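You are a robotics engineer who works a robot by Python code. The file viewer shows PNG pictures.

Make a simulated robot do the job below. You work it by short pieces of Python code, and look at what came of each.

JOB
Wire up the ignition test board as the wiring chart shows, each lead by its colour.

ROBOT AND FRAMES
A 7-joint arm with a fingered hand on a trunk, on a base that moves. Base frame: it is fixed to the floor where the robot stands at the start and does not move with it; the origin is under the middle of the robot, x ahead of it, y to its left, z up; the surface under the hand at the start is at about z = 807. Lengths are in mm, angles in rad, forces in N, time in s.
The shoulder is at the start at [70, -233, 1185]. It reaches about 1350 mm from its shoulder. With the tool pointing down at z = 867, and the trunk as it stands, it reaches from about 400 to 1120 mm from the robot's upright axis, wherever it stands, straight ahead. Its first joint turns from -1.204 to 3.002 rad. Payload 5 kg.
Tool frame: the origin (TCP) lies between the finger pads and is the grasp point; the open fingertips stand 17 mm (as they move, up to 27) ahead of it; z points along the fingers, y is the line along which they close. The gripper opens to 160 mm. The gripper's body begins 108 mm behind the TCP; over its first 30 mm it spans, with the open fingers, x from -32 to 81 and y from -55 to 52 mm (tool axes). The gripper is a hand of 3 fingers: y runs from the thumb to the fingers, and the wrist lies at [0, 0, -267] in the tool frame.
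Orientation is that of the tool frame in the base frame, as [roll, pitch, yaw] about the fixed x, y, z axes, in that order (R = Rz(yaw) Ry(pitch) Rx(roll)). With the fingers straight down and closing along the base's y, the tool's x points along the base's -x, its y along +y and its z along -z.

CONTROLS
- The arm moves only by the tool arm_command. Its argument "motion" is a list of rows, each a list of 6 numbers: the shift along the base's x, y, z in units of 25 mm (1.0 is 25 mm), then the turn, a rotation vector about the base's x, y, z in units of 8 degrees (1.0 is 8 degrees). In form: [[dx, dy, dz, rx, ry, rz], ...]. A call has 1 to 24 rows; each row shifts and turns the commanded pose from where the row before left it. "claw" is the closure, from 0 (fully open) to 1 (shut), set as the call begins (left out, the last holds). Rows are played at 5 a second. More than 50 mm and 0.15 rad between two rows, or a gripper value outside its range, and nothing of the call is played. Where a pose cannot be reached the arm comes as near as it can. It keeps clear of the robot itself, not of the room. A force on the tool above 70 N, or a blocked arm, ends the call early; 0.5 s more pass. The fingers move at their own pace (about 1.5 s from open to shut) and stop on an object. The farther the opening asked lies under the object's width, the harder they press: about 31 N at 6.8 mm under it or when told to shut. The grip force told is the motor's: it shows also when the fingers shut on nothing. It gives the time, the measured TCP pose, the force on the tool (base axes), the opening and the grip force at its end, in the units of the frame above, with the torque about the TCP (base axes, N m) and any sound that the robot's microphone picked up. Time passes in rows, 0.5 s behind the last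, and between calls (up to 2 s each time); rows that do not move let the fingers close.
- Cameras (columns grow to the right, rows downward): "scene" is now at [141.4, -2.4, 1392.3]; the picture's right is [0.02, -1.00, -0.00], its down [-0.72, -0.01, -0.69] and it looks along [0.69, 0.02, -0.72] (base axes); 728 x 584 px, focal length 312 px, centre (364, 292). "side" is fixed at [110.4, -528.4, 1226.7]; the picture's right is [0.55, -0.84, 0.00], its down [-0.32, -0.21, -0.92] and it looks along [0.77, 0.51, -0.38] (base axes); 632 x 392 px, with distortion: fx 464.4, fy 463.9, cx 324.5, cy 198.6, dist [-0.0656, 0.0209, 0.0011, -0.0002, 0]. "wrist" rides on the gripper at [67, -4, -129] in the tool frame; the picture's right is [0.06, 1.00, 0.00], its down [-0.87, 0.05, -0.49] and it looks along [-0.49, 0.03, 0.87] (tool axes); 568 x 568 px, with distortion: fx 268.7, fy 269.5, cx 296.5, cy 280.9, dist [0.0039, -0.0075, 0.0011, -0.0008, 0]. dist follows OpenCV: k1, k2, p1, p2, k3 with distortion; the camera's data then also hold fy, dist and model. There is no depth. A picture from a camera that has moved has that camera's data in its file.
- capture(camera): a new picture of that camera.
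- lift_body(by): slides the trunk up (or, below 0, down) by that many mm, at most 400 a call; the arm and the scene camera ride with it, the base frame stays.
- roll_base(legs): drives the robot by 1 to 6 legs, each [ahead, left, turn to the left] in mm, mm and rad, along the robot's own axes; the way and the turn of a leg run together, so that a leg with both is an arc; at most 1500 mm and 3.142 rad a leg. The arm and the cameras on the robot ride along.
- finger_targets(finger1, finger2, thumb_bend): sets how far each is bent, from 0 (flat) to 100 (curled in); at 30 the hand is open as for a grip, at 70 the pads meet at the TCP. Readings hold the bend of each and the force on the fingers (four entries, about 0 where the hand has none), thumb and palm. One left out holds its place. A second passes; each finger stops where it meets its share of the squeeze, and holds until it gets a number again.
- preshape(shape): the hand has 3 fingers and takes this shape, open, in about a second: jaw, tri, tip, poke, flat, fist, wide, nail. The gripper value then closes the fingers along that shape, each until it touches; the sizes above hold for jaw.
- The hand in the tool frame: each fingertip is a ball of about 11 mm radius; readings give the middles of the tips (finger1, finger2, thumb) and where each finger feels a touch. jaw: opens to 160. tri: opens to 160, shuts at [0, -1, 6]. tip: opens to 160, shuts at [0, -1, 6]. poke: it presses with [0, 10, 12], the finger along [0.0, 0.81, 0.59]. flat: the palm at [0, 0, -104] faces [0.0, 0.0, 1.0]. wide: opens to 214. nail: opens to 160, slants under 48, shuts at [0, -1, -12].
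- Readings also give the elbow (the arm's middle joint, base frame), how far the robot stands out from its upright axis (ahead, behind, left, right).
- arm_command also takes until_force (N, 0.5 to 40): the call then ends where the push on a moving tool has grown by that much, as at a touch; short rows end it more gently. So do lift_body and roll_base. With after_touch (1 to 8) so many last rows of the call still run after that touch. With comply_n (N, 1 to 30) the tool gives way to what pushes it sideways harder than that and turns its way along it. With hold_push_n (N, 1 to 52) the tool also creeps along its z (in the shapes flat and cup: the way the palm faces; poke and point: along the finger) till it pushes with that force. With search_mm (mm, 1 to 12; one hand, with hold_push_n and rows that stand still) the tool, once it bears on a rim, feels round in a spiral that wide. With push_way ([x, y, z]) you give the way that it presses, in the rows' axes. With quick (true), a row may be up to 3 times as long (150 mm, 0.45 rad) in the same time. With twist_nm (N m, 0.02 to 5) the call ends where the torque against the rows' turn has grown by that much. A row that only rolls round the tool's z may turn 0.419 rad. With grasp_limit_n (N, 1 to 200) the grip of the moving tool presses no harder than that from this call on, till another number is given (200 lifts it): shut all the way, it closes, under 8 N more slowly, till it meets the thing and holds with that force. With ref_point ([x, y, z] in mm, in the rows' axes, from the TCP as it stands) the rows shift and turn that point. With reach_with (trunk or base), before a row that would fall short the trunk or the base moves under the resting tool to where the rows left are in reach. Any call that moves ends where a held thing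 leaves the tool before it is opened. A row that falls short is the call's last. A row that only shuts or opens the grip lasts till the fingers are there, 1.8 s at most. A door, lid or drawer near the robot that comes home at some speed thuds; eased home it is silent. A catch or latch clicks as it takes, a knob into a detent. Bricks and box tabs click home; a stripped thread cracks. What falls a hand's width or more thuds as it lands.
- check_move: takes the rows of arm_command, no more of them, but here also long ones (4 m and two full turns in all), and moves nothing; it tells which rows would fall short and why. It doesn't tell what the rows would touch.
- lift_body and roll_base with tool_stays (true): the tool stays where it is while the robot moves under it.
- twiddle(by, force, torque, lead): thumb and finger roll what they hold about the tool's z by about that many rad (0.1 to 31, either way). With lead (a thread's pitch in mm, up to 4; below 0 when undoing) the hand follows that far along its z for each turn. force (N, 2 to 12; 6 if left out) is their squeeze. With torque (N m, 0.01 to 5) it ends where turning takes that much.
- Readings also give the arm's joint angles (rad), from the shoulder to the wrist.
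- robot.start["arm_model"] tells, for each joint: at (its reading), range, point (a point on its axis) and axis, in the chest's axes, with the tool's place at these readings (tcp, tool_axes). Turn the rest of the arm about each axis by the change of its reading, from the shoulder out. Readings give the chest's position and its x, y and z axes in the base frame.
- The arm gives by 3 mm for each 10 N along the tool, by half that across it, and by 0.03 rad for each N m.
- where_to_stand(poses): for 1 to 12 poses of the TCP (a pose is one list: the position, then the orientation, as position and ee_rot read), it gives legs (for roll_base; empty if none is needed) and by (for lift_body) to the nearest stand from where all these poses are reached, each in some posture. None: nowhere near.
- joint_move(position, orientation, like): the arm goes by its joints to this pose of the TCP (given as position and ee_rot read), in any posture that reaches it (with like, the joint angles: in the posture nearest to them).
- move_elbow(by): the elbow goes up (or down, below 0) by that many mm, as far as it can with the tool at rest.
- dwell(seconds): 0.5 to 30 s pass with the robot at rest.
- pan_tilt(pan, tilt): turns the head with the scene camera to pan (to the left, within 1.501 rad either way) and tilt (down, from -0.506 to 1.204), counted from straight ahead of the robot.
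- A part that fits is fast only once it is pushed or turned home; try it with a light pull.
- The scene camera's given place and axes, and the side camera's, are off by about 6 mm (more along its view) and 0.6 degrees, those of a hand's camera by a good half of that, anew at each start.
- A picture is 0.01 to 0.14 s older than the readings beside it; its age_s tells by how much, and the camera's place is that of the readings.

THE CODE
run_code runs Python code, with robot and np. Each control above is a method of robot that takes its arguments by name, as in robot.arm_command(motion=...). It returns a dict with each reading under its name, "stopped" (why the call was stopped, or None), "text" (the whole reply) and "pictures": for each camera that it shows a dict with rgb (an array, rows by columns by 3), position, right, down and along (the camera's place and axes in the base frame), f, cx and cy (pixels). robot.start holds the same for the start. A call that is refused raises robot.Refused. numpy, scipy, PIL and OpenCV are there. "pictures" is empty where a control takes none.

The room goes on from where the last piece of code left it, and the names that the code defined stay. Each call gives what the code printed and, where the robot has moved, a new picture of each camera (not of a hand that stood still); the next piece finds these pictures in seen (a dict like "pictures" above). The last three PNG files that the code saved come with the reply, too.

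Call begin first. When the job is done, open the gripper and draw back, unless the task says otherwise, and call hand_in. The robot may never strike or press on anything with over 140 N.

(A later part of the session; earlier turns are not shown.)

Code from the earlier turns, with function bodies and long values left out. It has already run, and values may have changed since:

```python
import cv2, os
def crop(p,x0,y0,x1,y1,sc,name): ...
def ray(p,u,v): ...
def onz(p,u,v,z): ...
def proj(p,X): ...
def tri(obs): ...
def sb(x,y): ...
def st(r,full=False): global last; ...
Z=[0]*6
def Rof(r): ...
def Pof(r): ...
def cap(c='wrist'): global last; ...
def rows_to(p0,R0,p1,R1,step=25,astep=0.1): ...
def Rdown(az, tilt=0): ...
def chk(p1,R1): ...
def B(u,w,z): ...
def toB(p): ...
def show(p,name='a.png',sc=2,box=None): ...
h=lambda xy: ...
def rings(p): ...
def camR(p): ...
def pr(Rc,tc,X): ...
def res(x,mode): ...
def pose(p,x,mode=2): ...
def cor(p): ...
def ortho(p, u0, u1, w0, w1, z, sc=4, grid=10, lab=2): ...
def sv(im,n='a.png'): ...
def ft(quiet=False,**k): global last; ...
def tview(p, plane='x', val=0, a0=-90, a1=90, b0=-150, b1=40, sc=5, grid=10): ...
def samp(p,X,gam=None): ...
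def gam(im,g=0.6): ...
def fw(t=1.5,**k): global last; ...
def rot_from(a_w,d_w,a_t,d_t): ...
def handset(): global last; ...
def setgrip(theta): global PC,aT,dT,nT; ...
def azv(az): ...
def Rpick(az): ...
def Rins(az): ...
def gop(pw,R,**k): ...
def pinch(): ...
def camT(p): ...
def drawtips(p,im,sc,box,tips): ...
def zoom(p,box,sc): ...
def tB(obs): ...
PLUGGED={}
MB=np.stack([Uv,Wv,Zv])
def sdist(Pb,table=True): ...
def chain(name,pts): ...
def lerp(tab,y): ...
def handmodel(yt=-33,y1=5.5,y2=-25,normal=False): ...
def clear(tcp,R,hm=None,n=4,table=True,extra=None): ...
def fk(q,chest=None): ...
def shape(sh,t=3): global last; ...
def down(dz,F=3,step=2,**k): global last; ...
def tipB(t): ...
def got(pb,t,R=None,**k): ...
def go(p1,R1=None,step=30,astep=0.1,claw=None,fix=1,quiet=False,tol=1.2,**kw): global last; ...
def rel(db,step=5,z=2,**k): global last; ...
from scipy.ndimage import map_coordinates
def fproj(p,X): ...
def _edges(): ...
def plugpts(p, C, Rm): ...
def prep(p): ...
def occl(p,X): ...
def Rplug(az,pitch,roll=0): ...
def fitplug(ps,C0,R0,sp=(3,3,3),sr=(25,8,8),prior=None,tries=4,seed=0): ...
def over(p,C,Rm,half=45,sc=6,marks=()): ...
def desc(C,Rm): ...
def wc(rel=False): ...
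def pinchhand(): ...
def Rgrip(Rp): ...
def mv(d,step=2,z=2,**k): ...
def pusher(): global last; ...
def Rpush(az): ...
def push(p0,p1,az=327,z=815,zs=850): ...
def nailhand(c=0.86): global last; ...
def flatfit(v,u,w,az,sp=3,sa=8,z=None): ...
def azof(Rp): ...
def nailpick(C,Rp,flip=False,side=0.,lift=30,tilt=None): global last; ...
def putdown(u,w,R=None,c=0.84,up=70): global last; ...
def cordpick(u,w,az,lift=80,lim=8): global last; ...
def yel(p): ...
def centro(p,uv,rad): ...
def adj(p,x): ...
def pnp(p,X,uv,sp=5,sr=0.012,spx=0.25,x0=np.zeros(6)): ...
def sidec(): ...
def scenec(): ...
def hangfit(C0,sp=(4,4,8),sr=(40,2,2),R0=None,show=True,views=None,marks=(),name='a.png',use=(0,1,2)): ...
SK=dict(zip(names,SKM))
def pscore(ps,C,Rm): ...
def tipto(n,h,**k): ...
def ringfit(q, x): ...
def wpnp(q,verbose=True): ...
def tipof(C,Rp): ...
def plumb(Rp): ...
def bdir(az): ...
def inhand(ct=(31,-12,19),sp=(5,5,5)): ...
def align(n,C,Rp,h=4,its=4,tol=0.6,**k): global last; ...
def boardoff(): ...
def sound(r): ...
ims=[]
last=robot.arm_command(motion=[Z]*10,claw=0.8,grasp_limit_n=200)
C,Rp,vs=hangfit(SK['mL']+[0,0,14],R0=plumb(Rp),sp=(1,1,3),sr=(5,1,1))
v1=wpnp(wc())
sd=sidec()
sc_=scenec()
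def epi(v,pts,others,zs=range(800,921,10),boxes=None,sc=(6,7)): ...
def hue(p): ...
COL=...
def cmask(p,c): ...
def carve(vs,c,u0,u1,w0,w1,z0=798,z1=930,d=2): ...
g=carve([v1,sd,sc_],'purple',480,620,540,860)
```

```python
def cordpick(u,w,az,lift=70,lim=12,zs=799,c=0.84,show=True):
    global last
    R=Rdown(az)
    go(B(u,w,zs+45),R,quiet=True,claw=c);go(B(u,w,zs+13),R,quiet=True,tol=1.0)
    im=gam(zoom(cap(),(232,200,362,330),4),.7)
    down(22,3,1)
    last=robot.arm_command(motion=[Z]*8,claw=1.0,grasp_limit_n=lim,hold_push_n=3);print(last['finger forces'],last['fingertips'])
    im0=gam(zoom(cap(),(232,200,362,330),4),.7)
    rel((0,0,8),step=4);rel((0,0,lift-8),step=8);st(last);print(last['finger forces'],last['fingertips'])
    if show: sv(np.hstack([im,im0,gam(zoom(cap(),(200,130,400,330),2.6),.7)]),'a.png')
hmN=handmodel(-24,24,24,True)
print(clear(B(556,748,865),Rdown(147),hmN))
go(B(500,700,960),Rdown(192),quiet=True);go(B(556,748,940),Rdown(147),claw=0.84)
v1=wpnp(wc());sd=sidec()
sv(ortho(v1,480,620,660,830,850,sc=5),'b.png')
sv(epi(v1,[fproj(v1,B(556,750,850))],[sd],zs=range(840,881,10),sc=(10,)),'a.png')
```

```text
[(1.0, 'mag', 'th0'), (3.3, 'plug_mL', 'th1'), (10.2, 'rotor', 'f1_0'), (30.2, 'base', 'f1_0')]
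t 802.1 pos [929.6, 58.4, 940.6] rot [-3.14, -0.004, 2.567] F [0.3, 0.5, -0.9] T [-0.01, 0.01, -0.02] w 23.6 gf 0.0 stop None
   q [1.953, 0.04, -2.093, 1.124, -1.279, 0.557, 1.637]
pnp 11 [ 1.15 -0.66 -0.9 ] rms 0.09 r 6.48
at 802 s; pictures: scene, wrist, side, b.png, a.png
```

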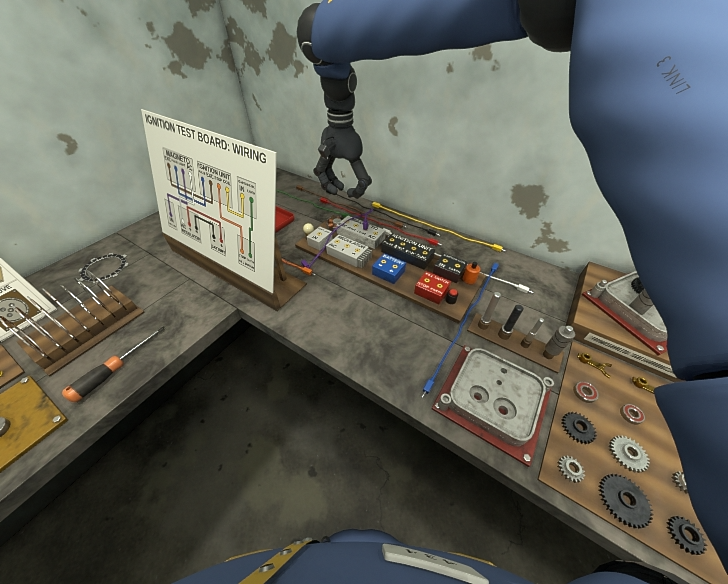

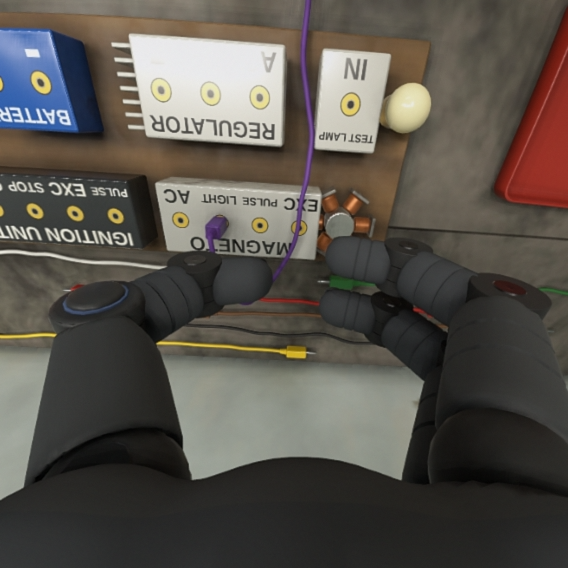

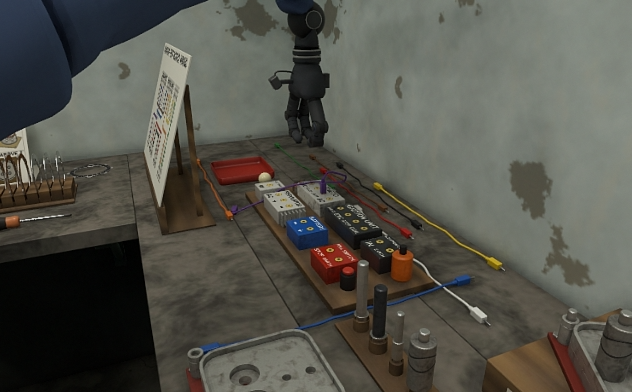

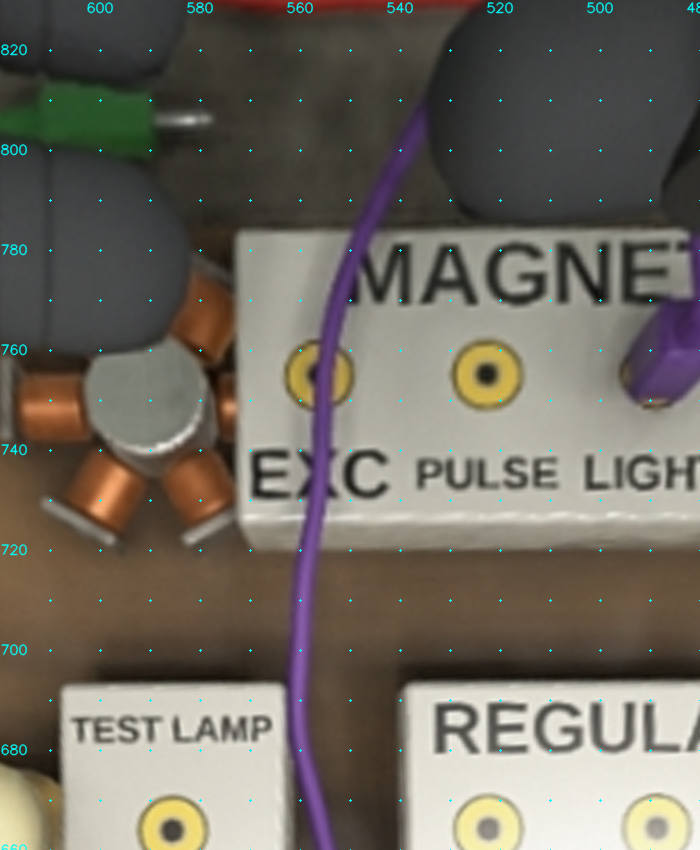

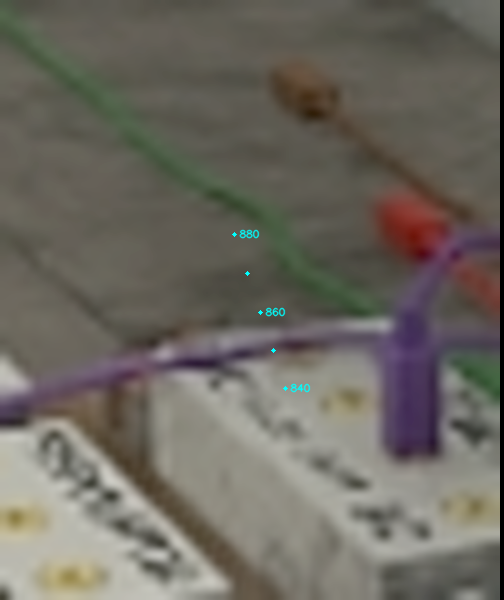

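```python
NAILT={-16:[(-16,-13),(-39,-15),(-60,-52)],-36:[(-36,-12),(-58,-16),(-72,-57)]}
NAILF={4:[(4,-12),(27,-13),(50,-47)],35:[(35,-12),(57,-14),(68,-54)]}
def nailmodel(y=24):
    o=[];t=lerp(NAILT,-y);o+=chain('th',[(0,*t[0],11),(0,*t[1],12.5),(0,*t[2],15),(0,-38,-108,14)])
    for nm,x in(('f1_',15),('f2_',-15)):
        t=lerp(NAILF,y);o+=chain(nm,[(x,*t[0],10.5),(x,*t[1],12),(x,*t[2],13),(x,35,-110,13)])
    o+=chain('palm',[(0,-24,-140,35),(0,24,-140,35)])+chain('back',[(-38,0,-135,17),(-38,0,-150,17)])+chain('cam',[(73,-5,-143,20),(30,-5,-143,8)])+chain('wrist',[(0,0,-170,35),(0,0,-230,36),(0,0,-267,55)])
    return [a for a,b in o],np.array([b for a,b in o])
print(clear(B(557,729,848),Rdown(141),nailmodel(22)))
cordpick(557,729,141,lift=55,lim=5,zs=843,c=0.87)
```

```text
[(1.7, 'mag', 'th0'), (12.5, 'rotor', 'f2_0'), (13.8, 'plug_mL', 'th1'), (15.8, 'lampb', 'f1_0')]
t 808.5 pos [914.2, 70.3, 843.7] rot [-3.138, -0.002, 2.458] F [-0.4, 0.0, 1.3] T [0.02, 0.0, -0.04] w 20.4 gf 0.1 stop stopped in row 14: the force on the tool changed by as much as was asked; the commanded pose now lies on the row's line, as far along as the tool got
[0.0, 0.4, 0.0, 0.0, 2.0, 0.0] [[15.4, 5.5, -10.9], [-15.2, 5.2, -12.3], [-0.3, -9.7, -13.0]]
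t 813.1 pos [914.1, 68.6, 900.2] rot [-3.138, -0.002, 2.458] F [-0.1, -0.5, -0.2] T [0.02, 0.0, -0.01] w 0.2 gf 4.6 stop None
[0.1, 0.0, 0.0, 0.0, 0.0, 0.0] [[15.4, 5.5, -10.9], [-15.2, 5.2, -12.3], [-0.3, -9.7, -13.0]]
at 813 s; pictures: scene, wrist, side, a.png
```

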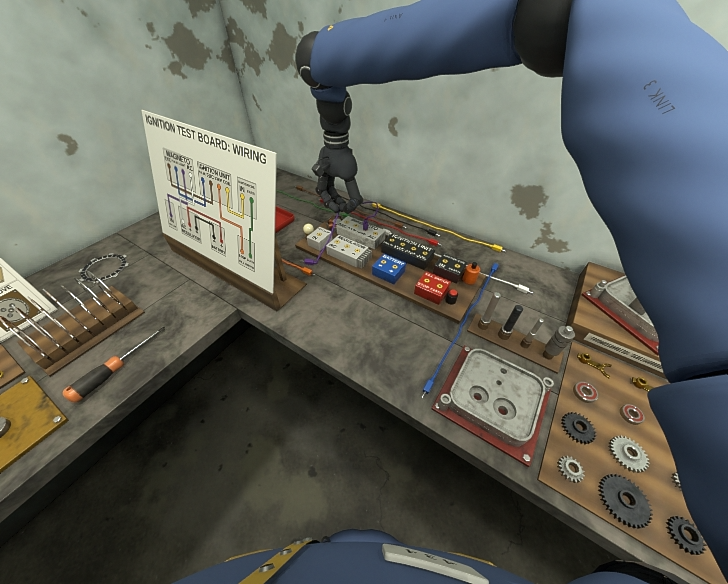

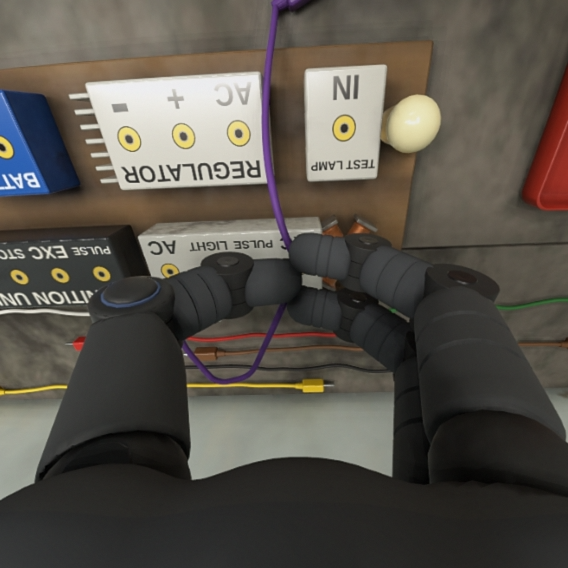

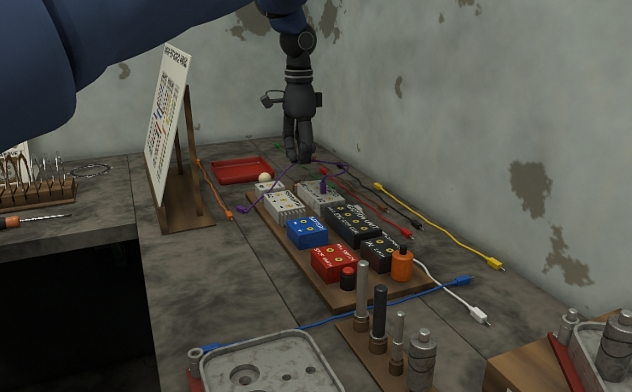

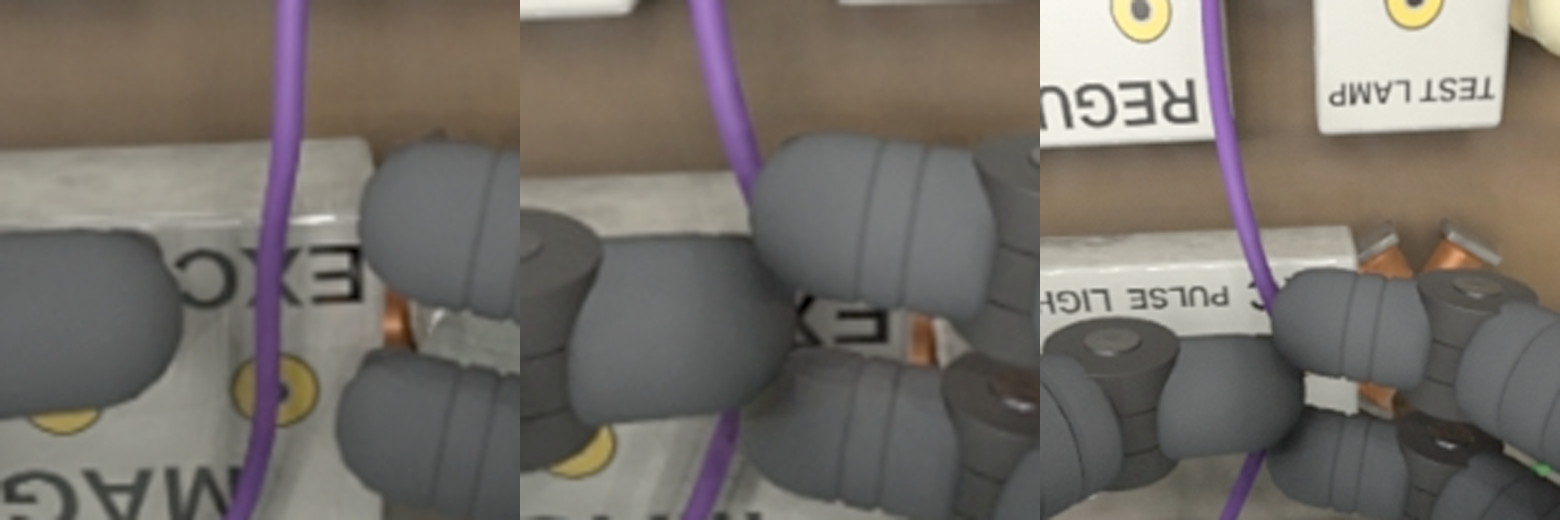

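```python
go(B(500,680,950),Rdown(160),step=10,quiet=True)
go(B(440,640,940),Rdown(172),step=10,quiet=True)
A0=toB(SK['mL'])[:2];ims=[]
for dist in (170,200,230,260):
    t=A0+dist*bdir(172);d=B(*t,915)-Pof(last)
    mv(d,step=4,z=3,until_force=3.5);print(dist,toB(Pof(last)),last.get('mean force'),last['finger forces'],last['width'],last['stopped'])
    ims.append(gam(zoom(cap('side'),(180,130,370,300),2.2),.7))
    if last['stopped']:break
sv(np.hstack(ims),'a.png')
```

```text
170 [414.84 601.18 915.5 ] [0.22, -0.16, -0.14] [0.0, 0.1, 0.1, 0.0, 0.0, 0.0] 0.2 None
200 [403.8  575.56 914.1 ] [0.49, -0.13, -0.23] [0.0, 0.1, 0.0, 0.1, 0.1, 0.1] 0.2 None
230 [401.65 569.32 913.6 ] None [0.0, 0.0, 0.1, 0.0, 0.0, 0.1] 0.2 stopped in row 4: the force on the tool changed by as much as was asked; the commanded pose now lies on the row's line, as far along as the tool got
at 827 s; pictures: scene, wrist, side, a.png
```

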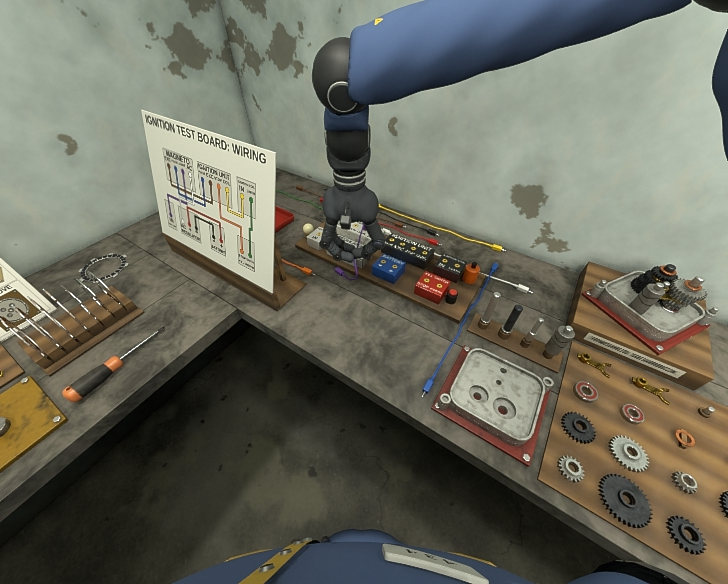

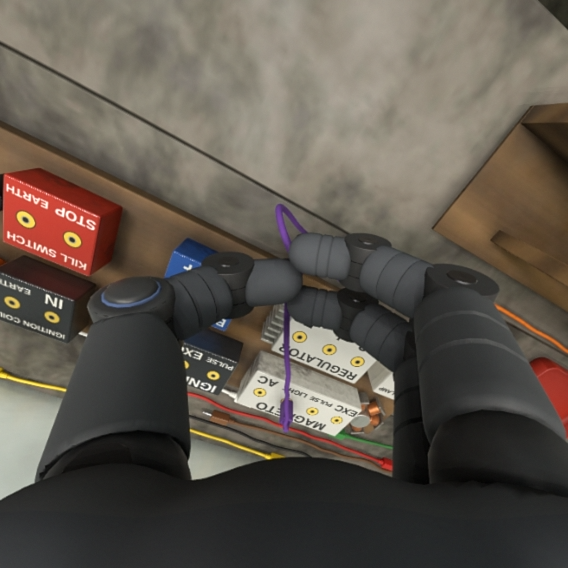

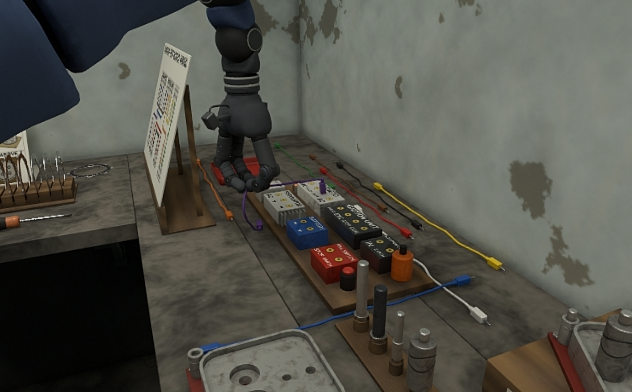

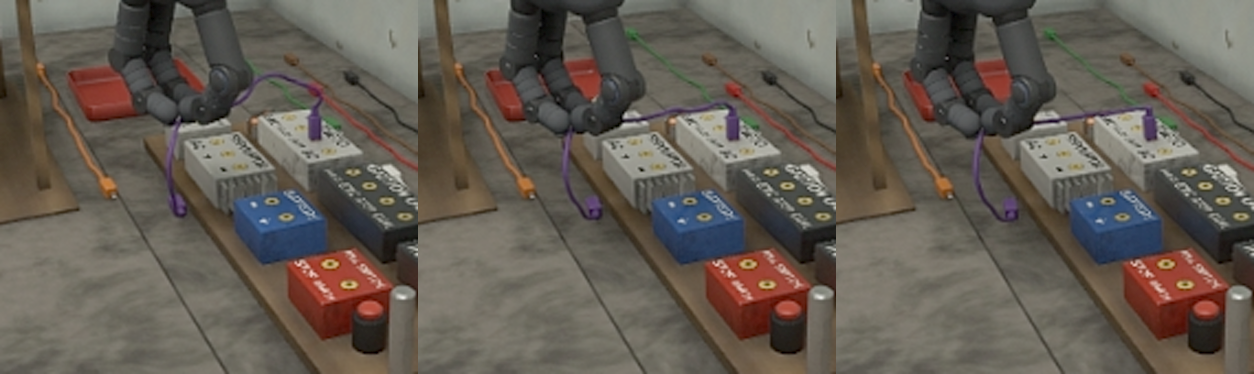

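```python
last=robot.arm_command(motion=[Z]*10,grasp_limit_n=1);st(last);print(last['fingertips'])
ims=[]
for i in range(4):
    mv(azv(172)*8,step=1.5,z=3,until_force=4.5);print(toB(Pof(last)),last['force'],last['finger forces'],last['fingertips'],last['stopped'])
    ims.append(gam(zoom(cap(),(220,160,380,460),2.2),.7))
    if last['stopped']:break
sv(np.hstack(ims),'a.png')
```

```text
t 829.0 pos [696.2, 26.4, 913.6] rot [-3.137, -0.004, 3.004] F [3.3, -1.2, 0.1] T [0.03, 0.0, 0.04] w 0.2 gf 1.2 stop None
[[15.4, 5.5, -10.9], [-15.3, 6.1, -10.8], [-0.3, -9.7, -13.0]]
[397.87 562.59 915.2 ] [3.8, -0.7, -0.3] [0.0, 0.0, 0.0, 0.0, 0.0, 0.1] [[14.9, 4.4, -12.2], [-14.3, 7.6, -10.0], [-0.3, -9.7, -13.0]] None
[393.26 553.66 914.8 ] [0.2, -1.1, -0.6] [0.1, 0.0, 0.0, 0.0, 0.0, 0.0] [[15.2, 6.3, -11.5], [-15.1, 6.6, -10.8], [0.1, -8.4, -12.9]] None
[392.56 546.72 914.1 ] [0.0, 0.0, -0.7] [0.0, 0.1, 0.0, 0.0, 0.0, 0.1] [[15.2, 6.3, -11.5], [-15.1, 6.6, -10.8], [0.1, -8.4, -12.9]] None
[387.11 539.06 914.1 ] [0.5, 0.4, 0.2] [0.0, 0.1, 0.1, 0.1, 0.0, 0.0] [[15.2, 6.3, -11.5], [-15.1, 6.6, -10.8], [0.1, -8.4, -12.9]] None
at 838 s; pictures: scene, wrist, side, a.png
```

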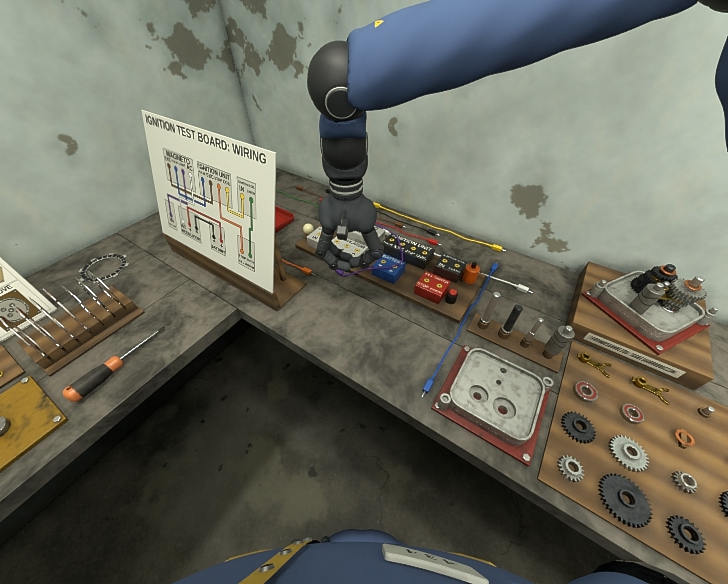

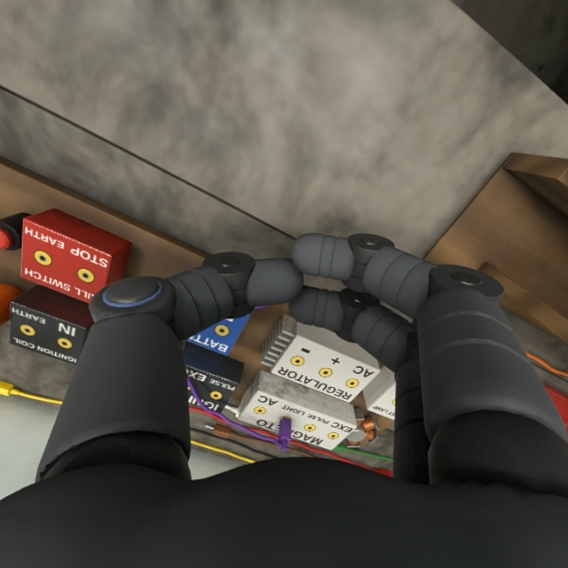

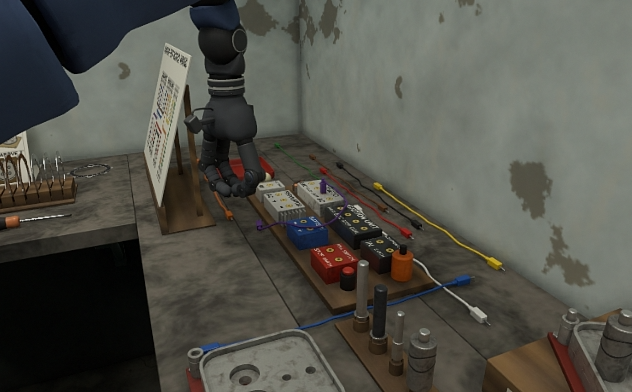

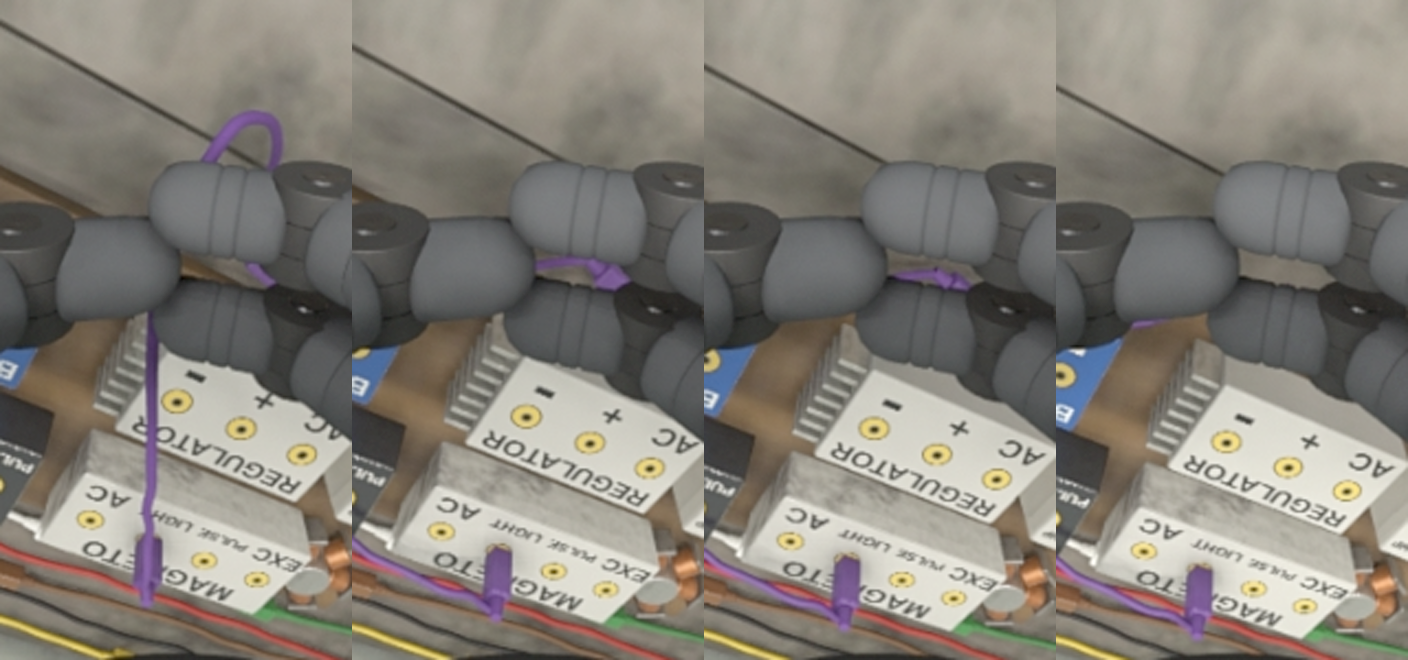

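```python
last=robot.arm_command(motion=[Z]*10,claw=0.4,grasp_limit_n=200)
go(B(400,600,950),Rdown(147,-10),quiet=True)
v1=wpnp(wc());sd=sidec();sc_=scenec()
sv(ortho(v1,280,560,480,800,805,sc=3.5),'b.png')
def cordlist(g,step=12):
    g=g.copy();o=[]
    while len(g):
        k=np.linalg.norm(g-g[0],axis=1)<step;c=g[k].mean(0);k=np.linalg.norm(g-c,axis=1)<step;k[0]=True
        if k.sum()>1:o.append(np.round(g[k].mean(0)).astype(int).tolist())
        g=g[~k]
    print(o)
cordlist(carve([v1,sd,sc_],'purple',300,560,520,800))
```

```text
pnp 10 [ 0.09  0.1  -0.31] rms 0.06 r 6.59
[[333, 697, 853], [342, 712, 852], [351, 725, 852], [364, 738, 853], [376, 753, 855], [387, 626, 845], [384, 760, 856], [399, 620, 840], [422, 607, 824], [437, 602, 817], [444, 764, 873], [450, 772, 864], [454, 598, 815], [451, 751, 885], [459, 597, 823], [458, 782, 855], [464, 602, 806], [460, 771, 867], [467, 791, 848], [470, 755, 879], [470, 602, 815], [469, 778, 860], [477, 606, 803], [478, 750, 881], [484, 758, 872], [475, 787, 851], [473, 797, 843], [482, 604, 810], [485, 750, 867], [490, 758, 856], [486, 609, 799], [492, 758, 874], [495, 766, 864], [498, 764, 849], [501, 789, 850], [506, 796, 841]]
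at 845 s; pictures: scene, wrist, side, b.png
```

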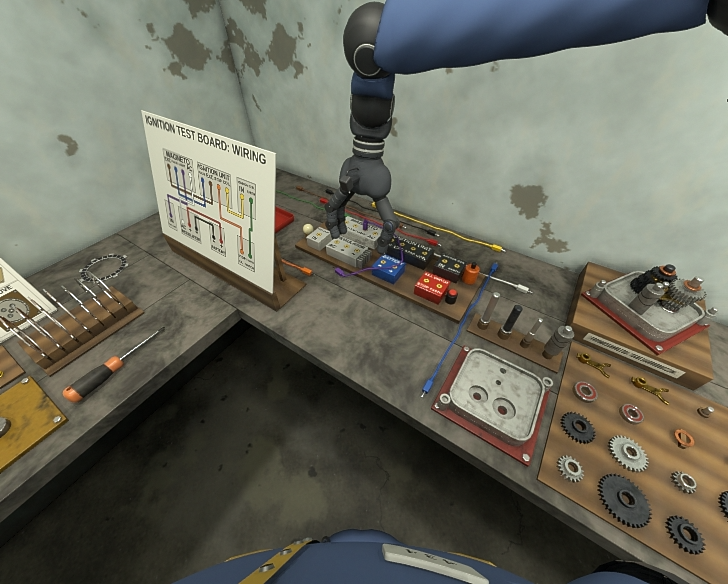

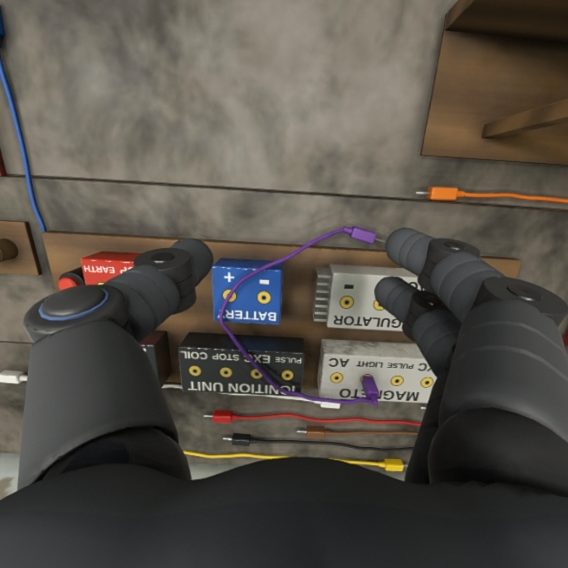

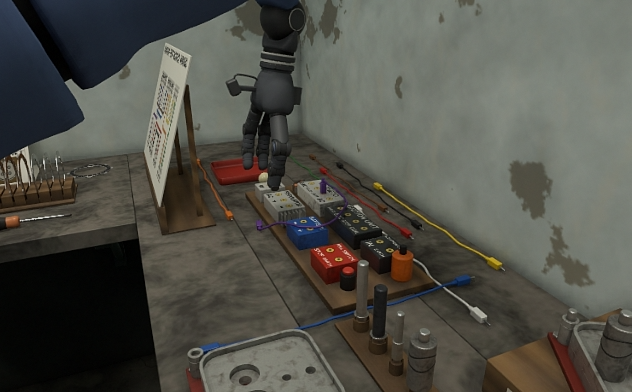

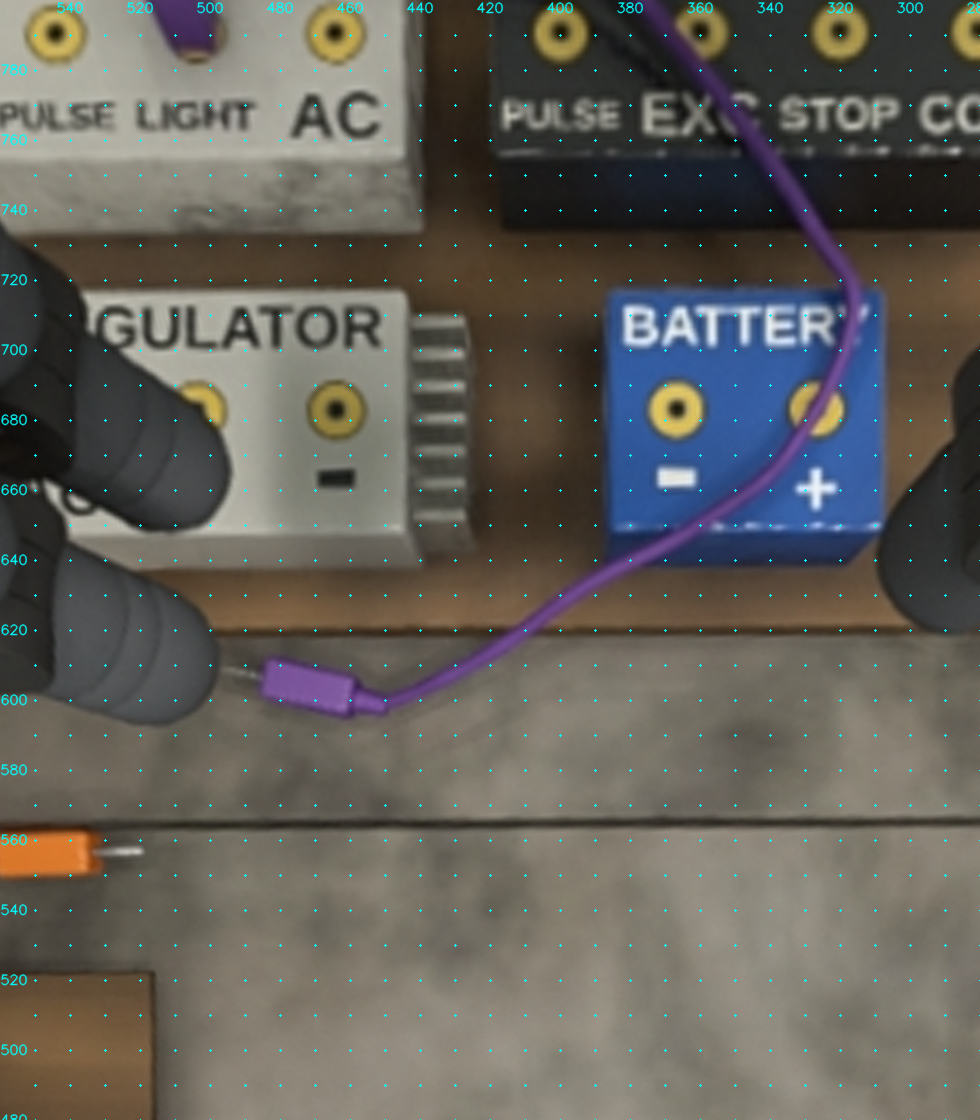

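```python
sv(ortho(v1,300,440,590,720,850,sc=5),'b.png')
for uv in ((229,296),(238,283),(252,271),(270,261)):print(toB(onz(v1,*uv,850)))
```

```text
[337.67 664.33 850.  ]
[346.6  650.18 850.  ]
[359.98 637.19 850.  ]
[376.75 626.3  850.  ]
at 845 s; pictures: b.png
```

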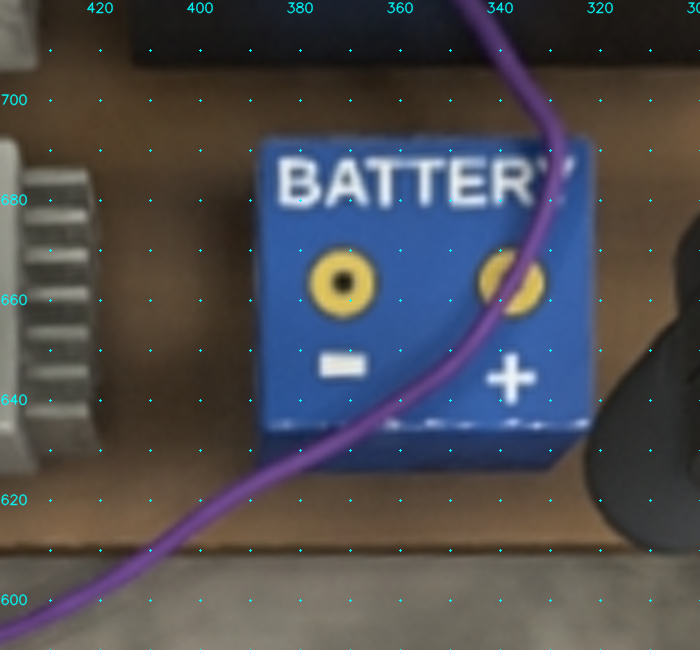

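```python
go(B(349,650,930),Rdown(103),claw=0.85)
cordpick(349,650,103,lift=90,lim=10,zs=843,c=0.85)
go(B(349,640,1000),Rdown(140),step=10,quiet=True)
go(B(340,570,1000),Rdown(180),step=10);last=robot.dwell(seconds=1)
```

```text
t 848.0 pos [734.2, -62.3, 930.4] rot [-3.141, 0.003, 1.793] F [-0.5, 0.5, -0.2] T [0.02, 0.01, 0.02] w 23.1 gf 0.0 stop None
   q [2.028, 0.428, -1.981, 1.85, -1.257, 0.335, 2.738]
t 854.4 pos [734.6, -64.4, 845.0] rot [-3.14, -0.002, 1.8] F [1.5, 0.0, 1.2] T [-0.01, 0.03, -0.02] w 23.7 gf 0.1 stop stopped in row 14: the force on the tool changed by as much as was asked; the commanded pose now lies on the row's line, as far along as the tool got
[0.7, 0.3, 0.0, 0.0, 1.3, 0.0] [[14.7, 5.3, -10.7], [-14.6, 5.3, -11.0], [0.2, -9.1, -12.4]]
t 860.3 pos [734.1, -63.5, 934.6] rot [-3.14, -0.002, 1.8] F [0.0, 0.6, -0.1] T [0.0, 0.01, 0.03] w 0.1 gf 10.1 stop None
[0.0, 0.0, 0.0, 0.0, 0.0, 0.0] [[14.7, 5.3, -10.7], [-14.6, 5.3, -11.0], [0.2, -9.1, -12.4]]
t 867.1 pos [663.8, -25.9, 999.6] rot [3.141, 0.003, 3.137] F [15.1, 1.9, -6.3] T [0.01, 0.02, -0.05] w 0.1 gf 10.2 stop None
   q [2.238, 0.375, -2.047, 2.004, -1.124, 0.463, 1.592]
at 868 s; pictures: scene, wrist, side, a.png
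```

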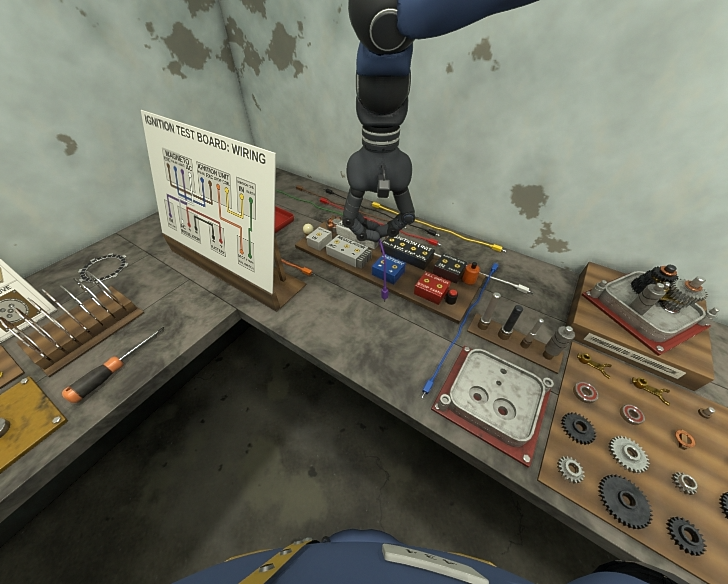

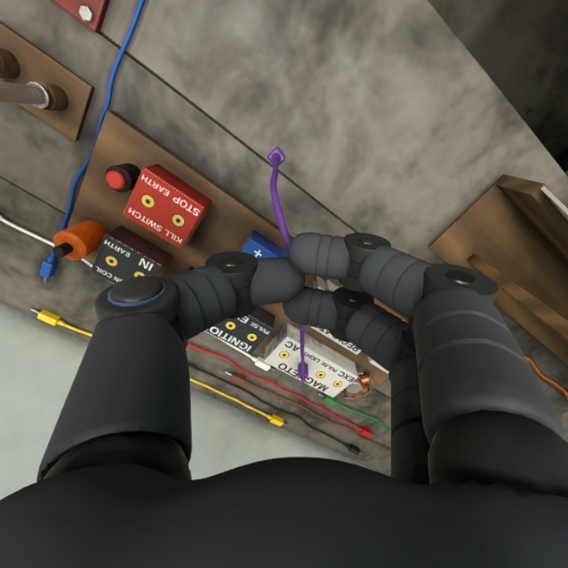

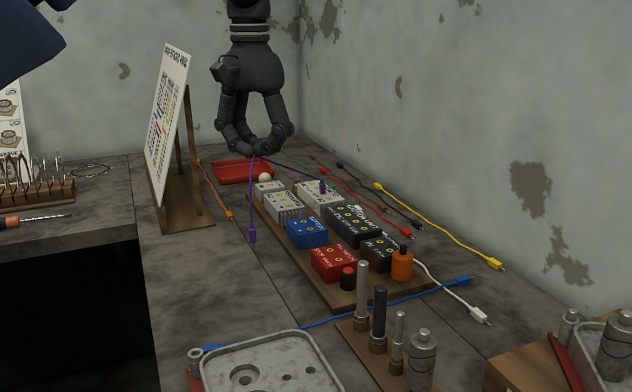

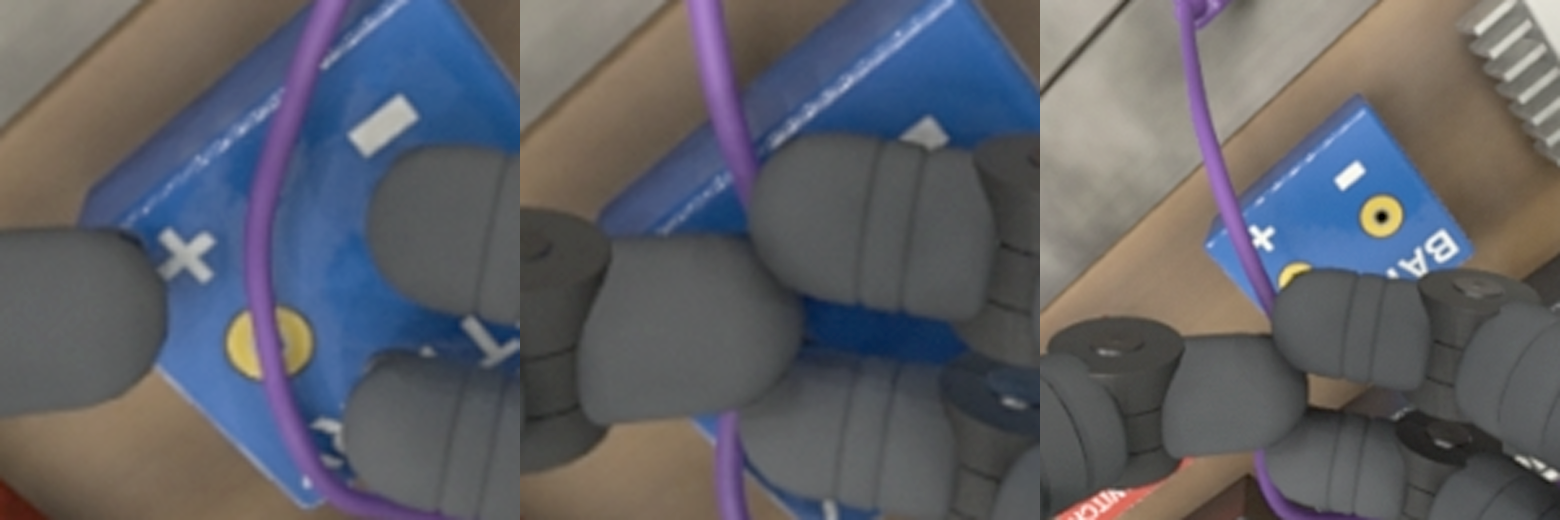

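```python
st(rel((12,14,-22),step=4))
C,Rp,vs=hangfit(SK['mL']+[0,0,12],R0=Rplug(57,90),sp=(1,1,3),sr=(5,2,2),use=(0,1,2))
C,Rp=inhand((55,-22,115),sp=(8,8,12))
```

```text
t 872.7 pos [677.3, -21.9, 979.6] rot [-3.137, 0.002, -3.138] F [-0.1, -0.7, -0.2] T [0.0, -0.02, -0.02] w 0.1 gf 10.4 stop None
pnp 9 [ 0.04  0.56 -0.17] rms 0.08 r 6.69
C [488.63 755.99 860.2 ] tip [487.65 756.85 833.73] axis [-0.04  0.03 -1.  ] [3.75, 3.75, 3.75]
pnp 9 [ 0.05  0.63 -0.41] rms 0.07 r 6.69
C [310.31 566.61 849.64] tip [310.44 566.38 823.14] axis [ 0.   -0.01 -1.  ] [3.43, 3.42, 3.42]
in tool [ 33.5  -25.99 130.02]
at 874 s; pictures: scene, wrist, side, a.png
```

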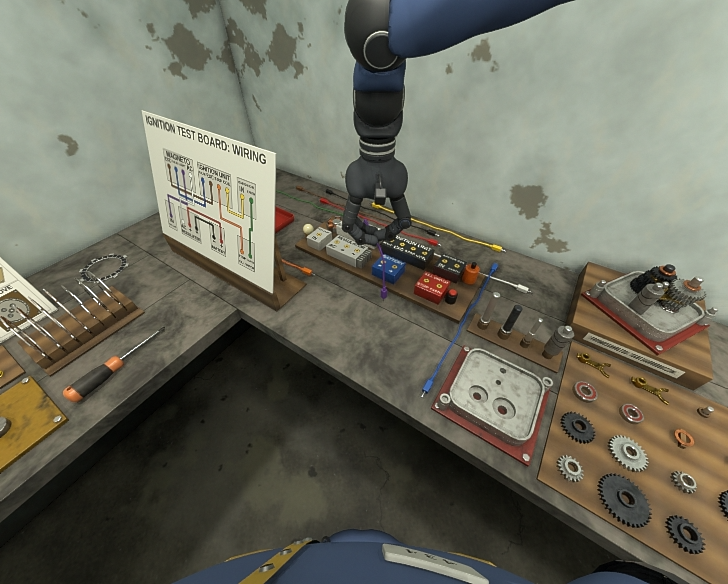

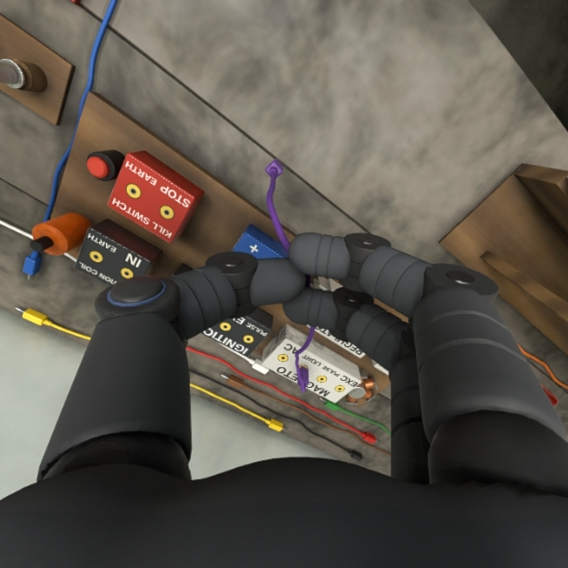

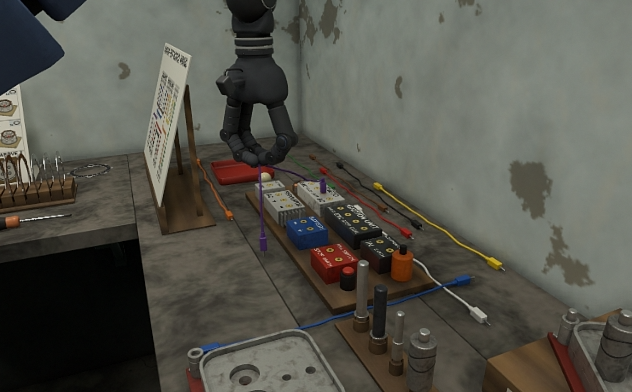

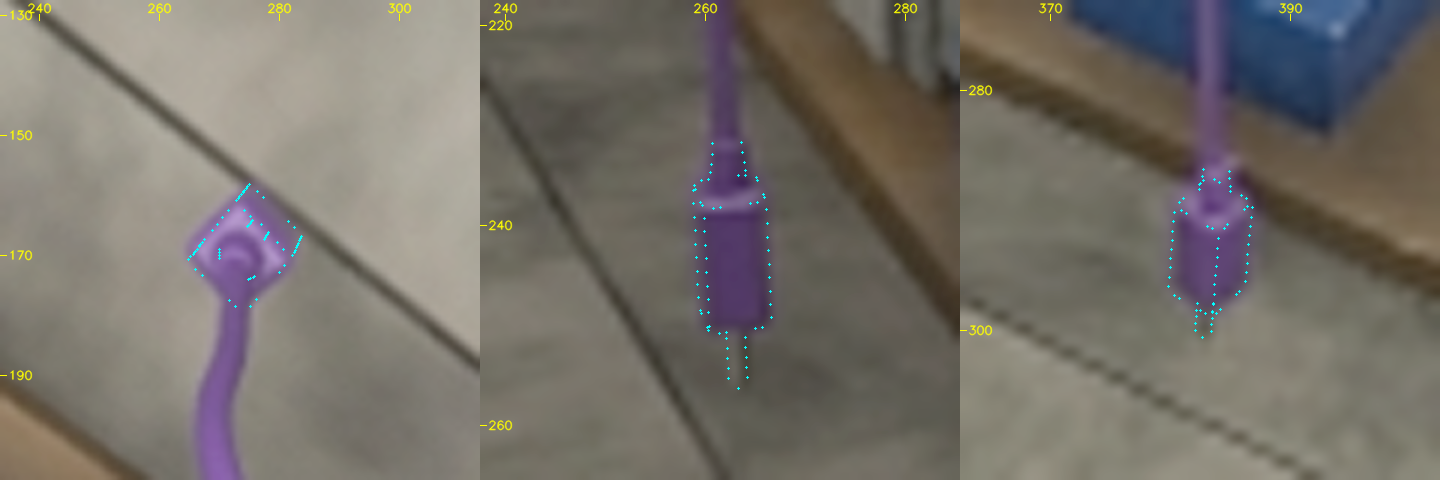

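```python
def gs(pb,R=None,step=5,F=3,**k):
    r=go(B(*pb),R,step=step,astep=.05,fix=0,quiet=True,until_force=F,**k)
    if r['stopped']: print('STOPPED at',toB(Pof(r)),r['force'])
    return not r['stopped']
gs((400,560,965),Rdown(160)) and gs((400,540,960))
gs((400,543,950)) and gs((402,575,905)) and gs((405,600,860)) and gs((405,600,835))
a=cap('side')
last=robot.arm_command(motion=[Z]*8,claw=0.7,grasp_limit_n=200)
rel((0,0,90),step=10)
v1=wpnp(wc());sv(ortho(v1,300,500,440,640,803,sc=4.5),'b.png');sv(gam(zoom(a,(170,130,370,300),4),.7),'a.png')
```

```text
pnp 10 [ 0.65 -0.39 -0.67] rms 0.06 r 6.60
at 893 s; pictures: scene, wrist, side, b.png, a.png
```

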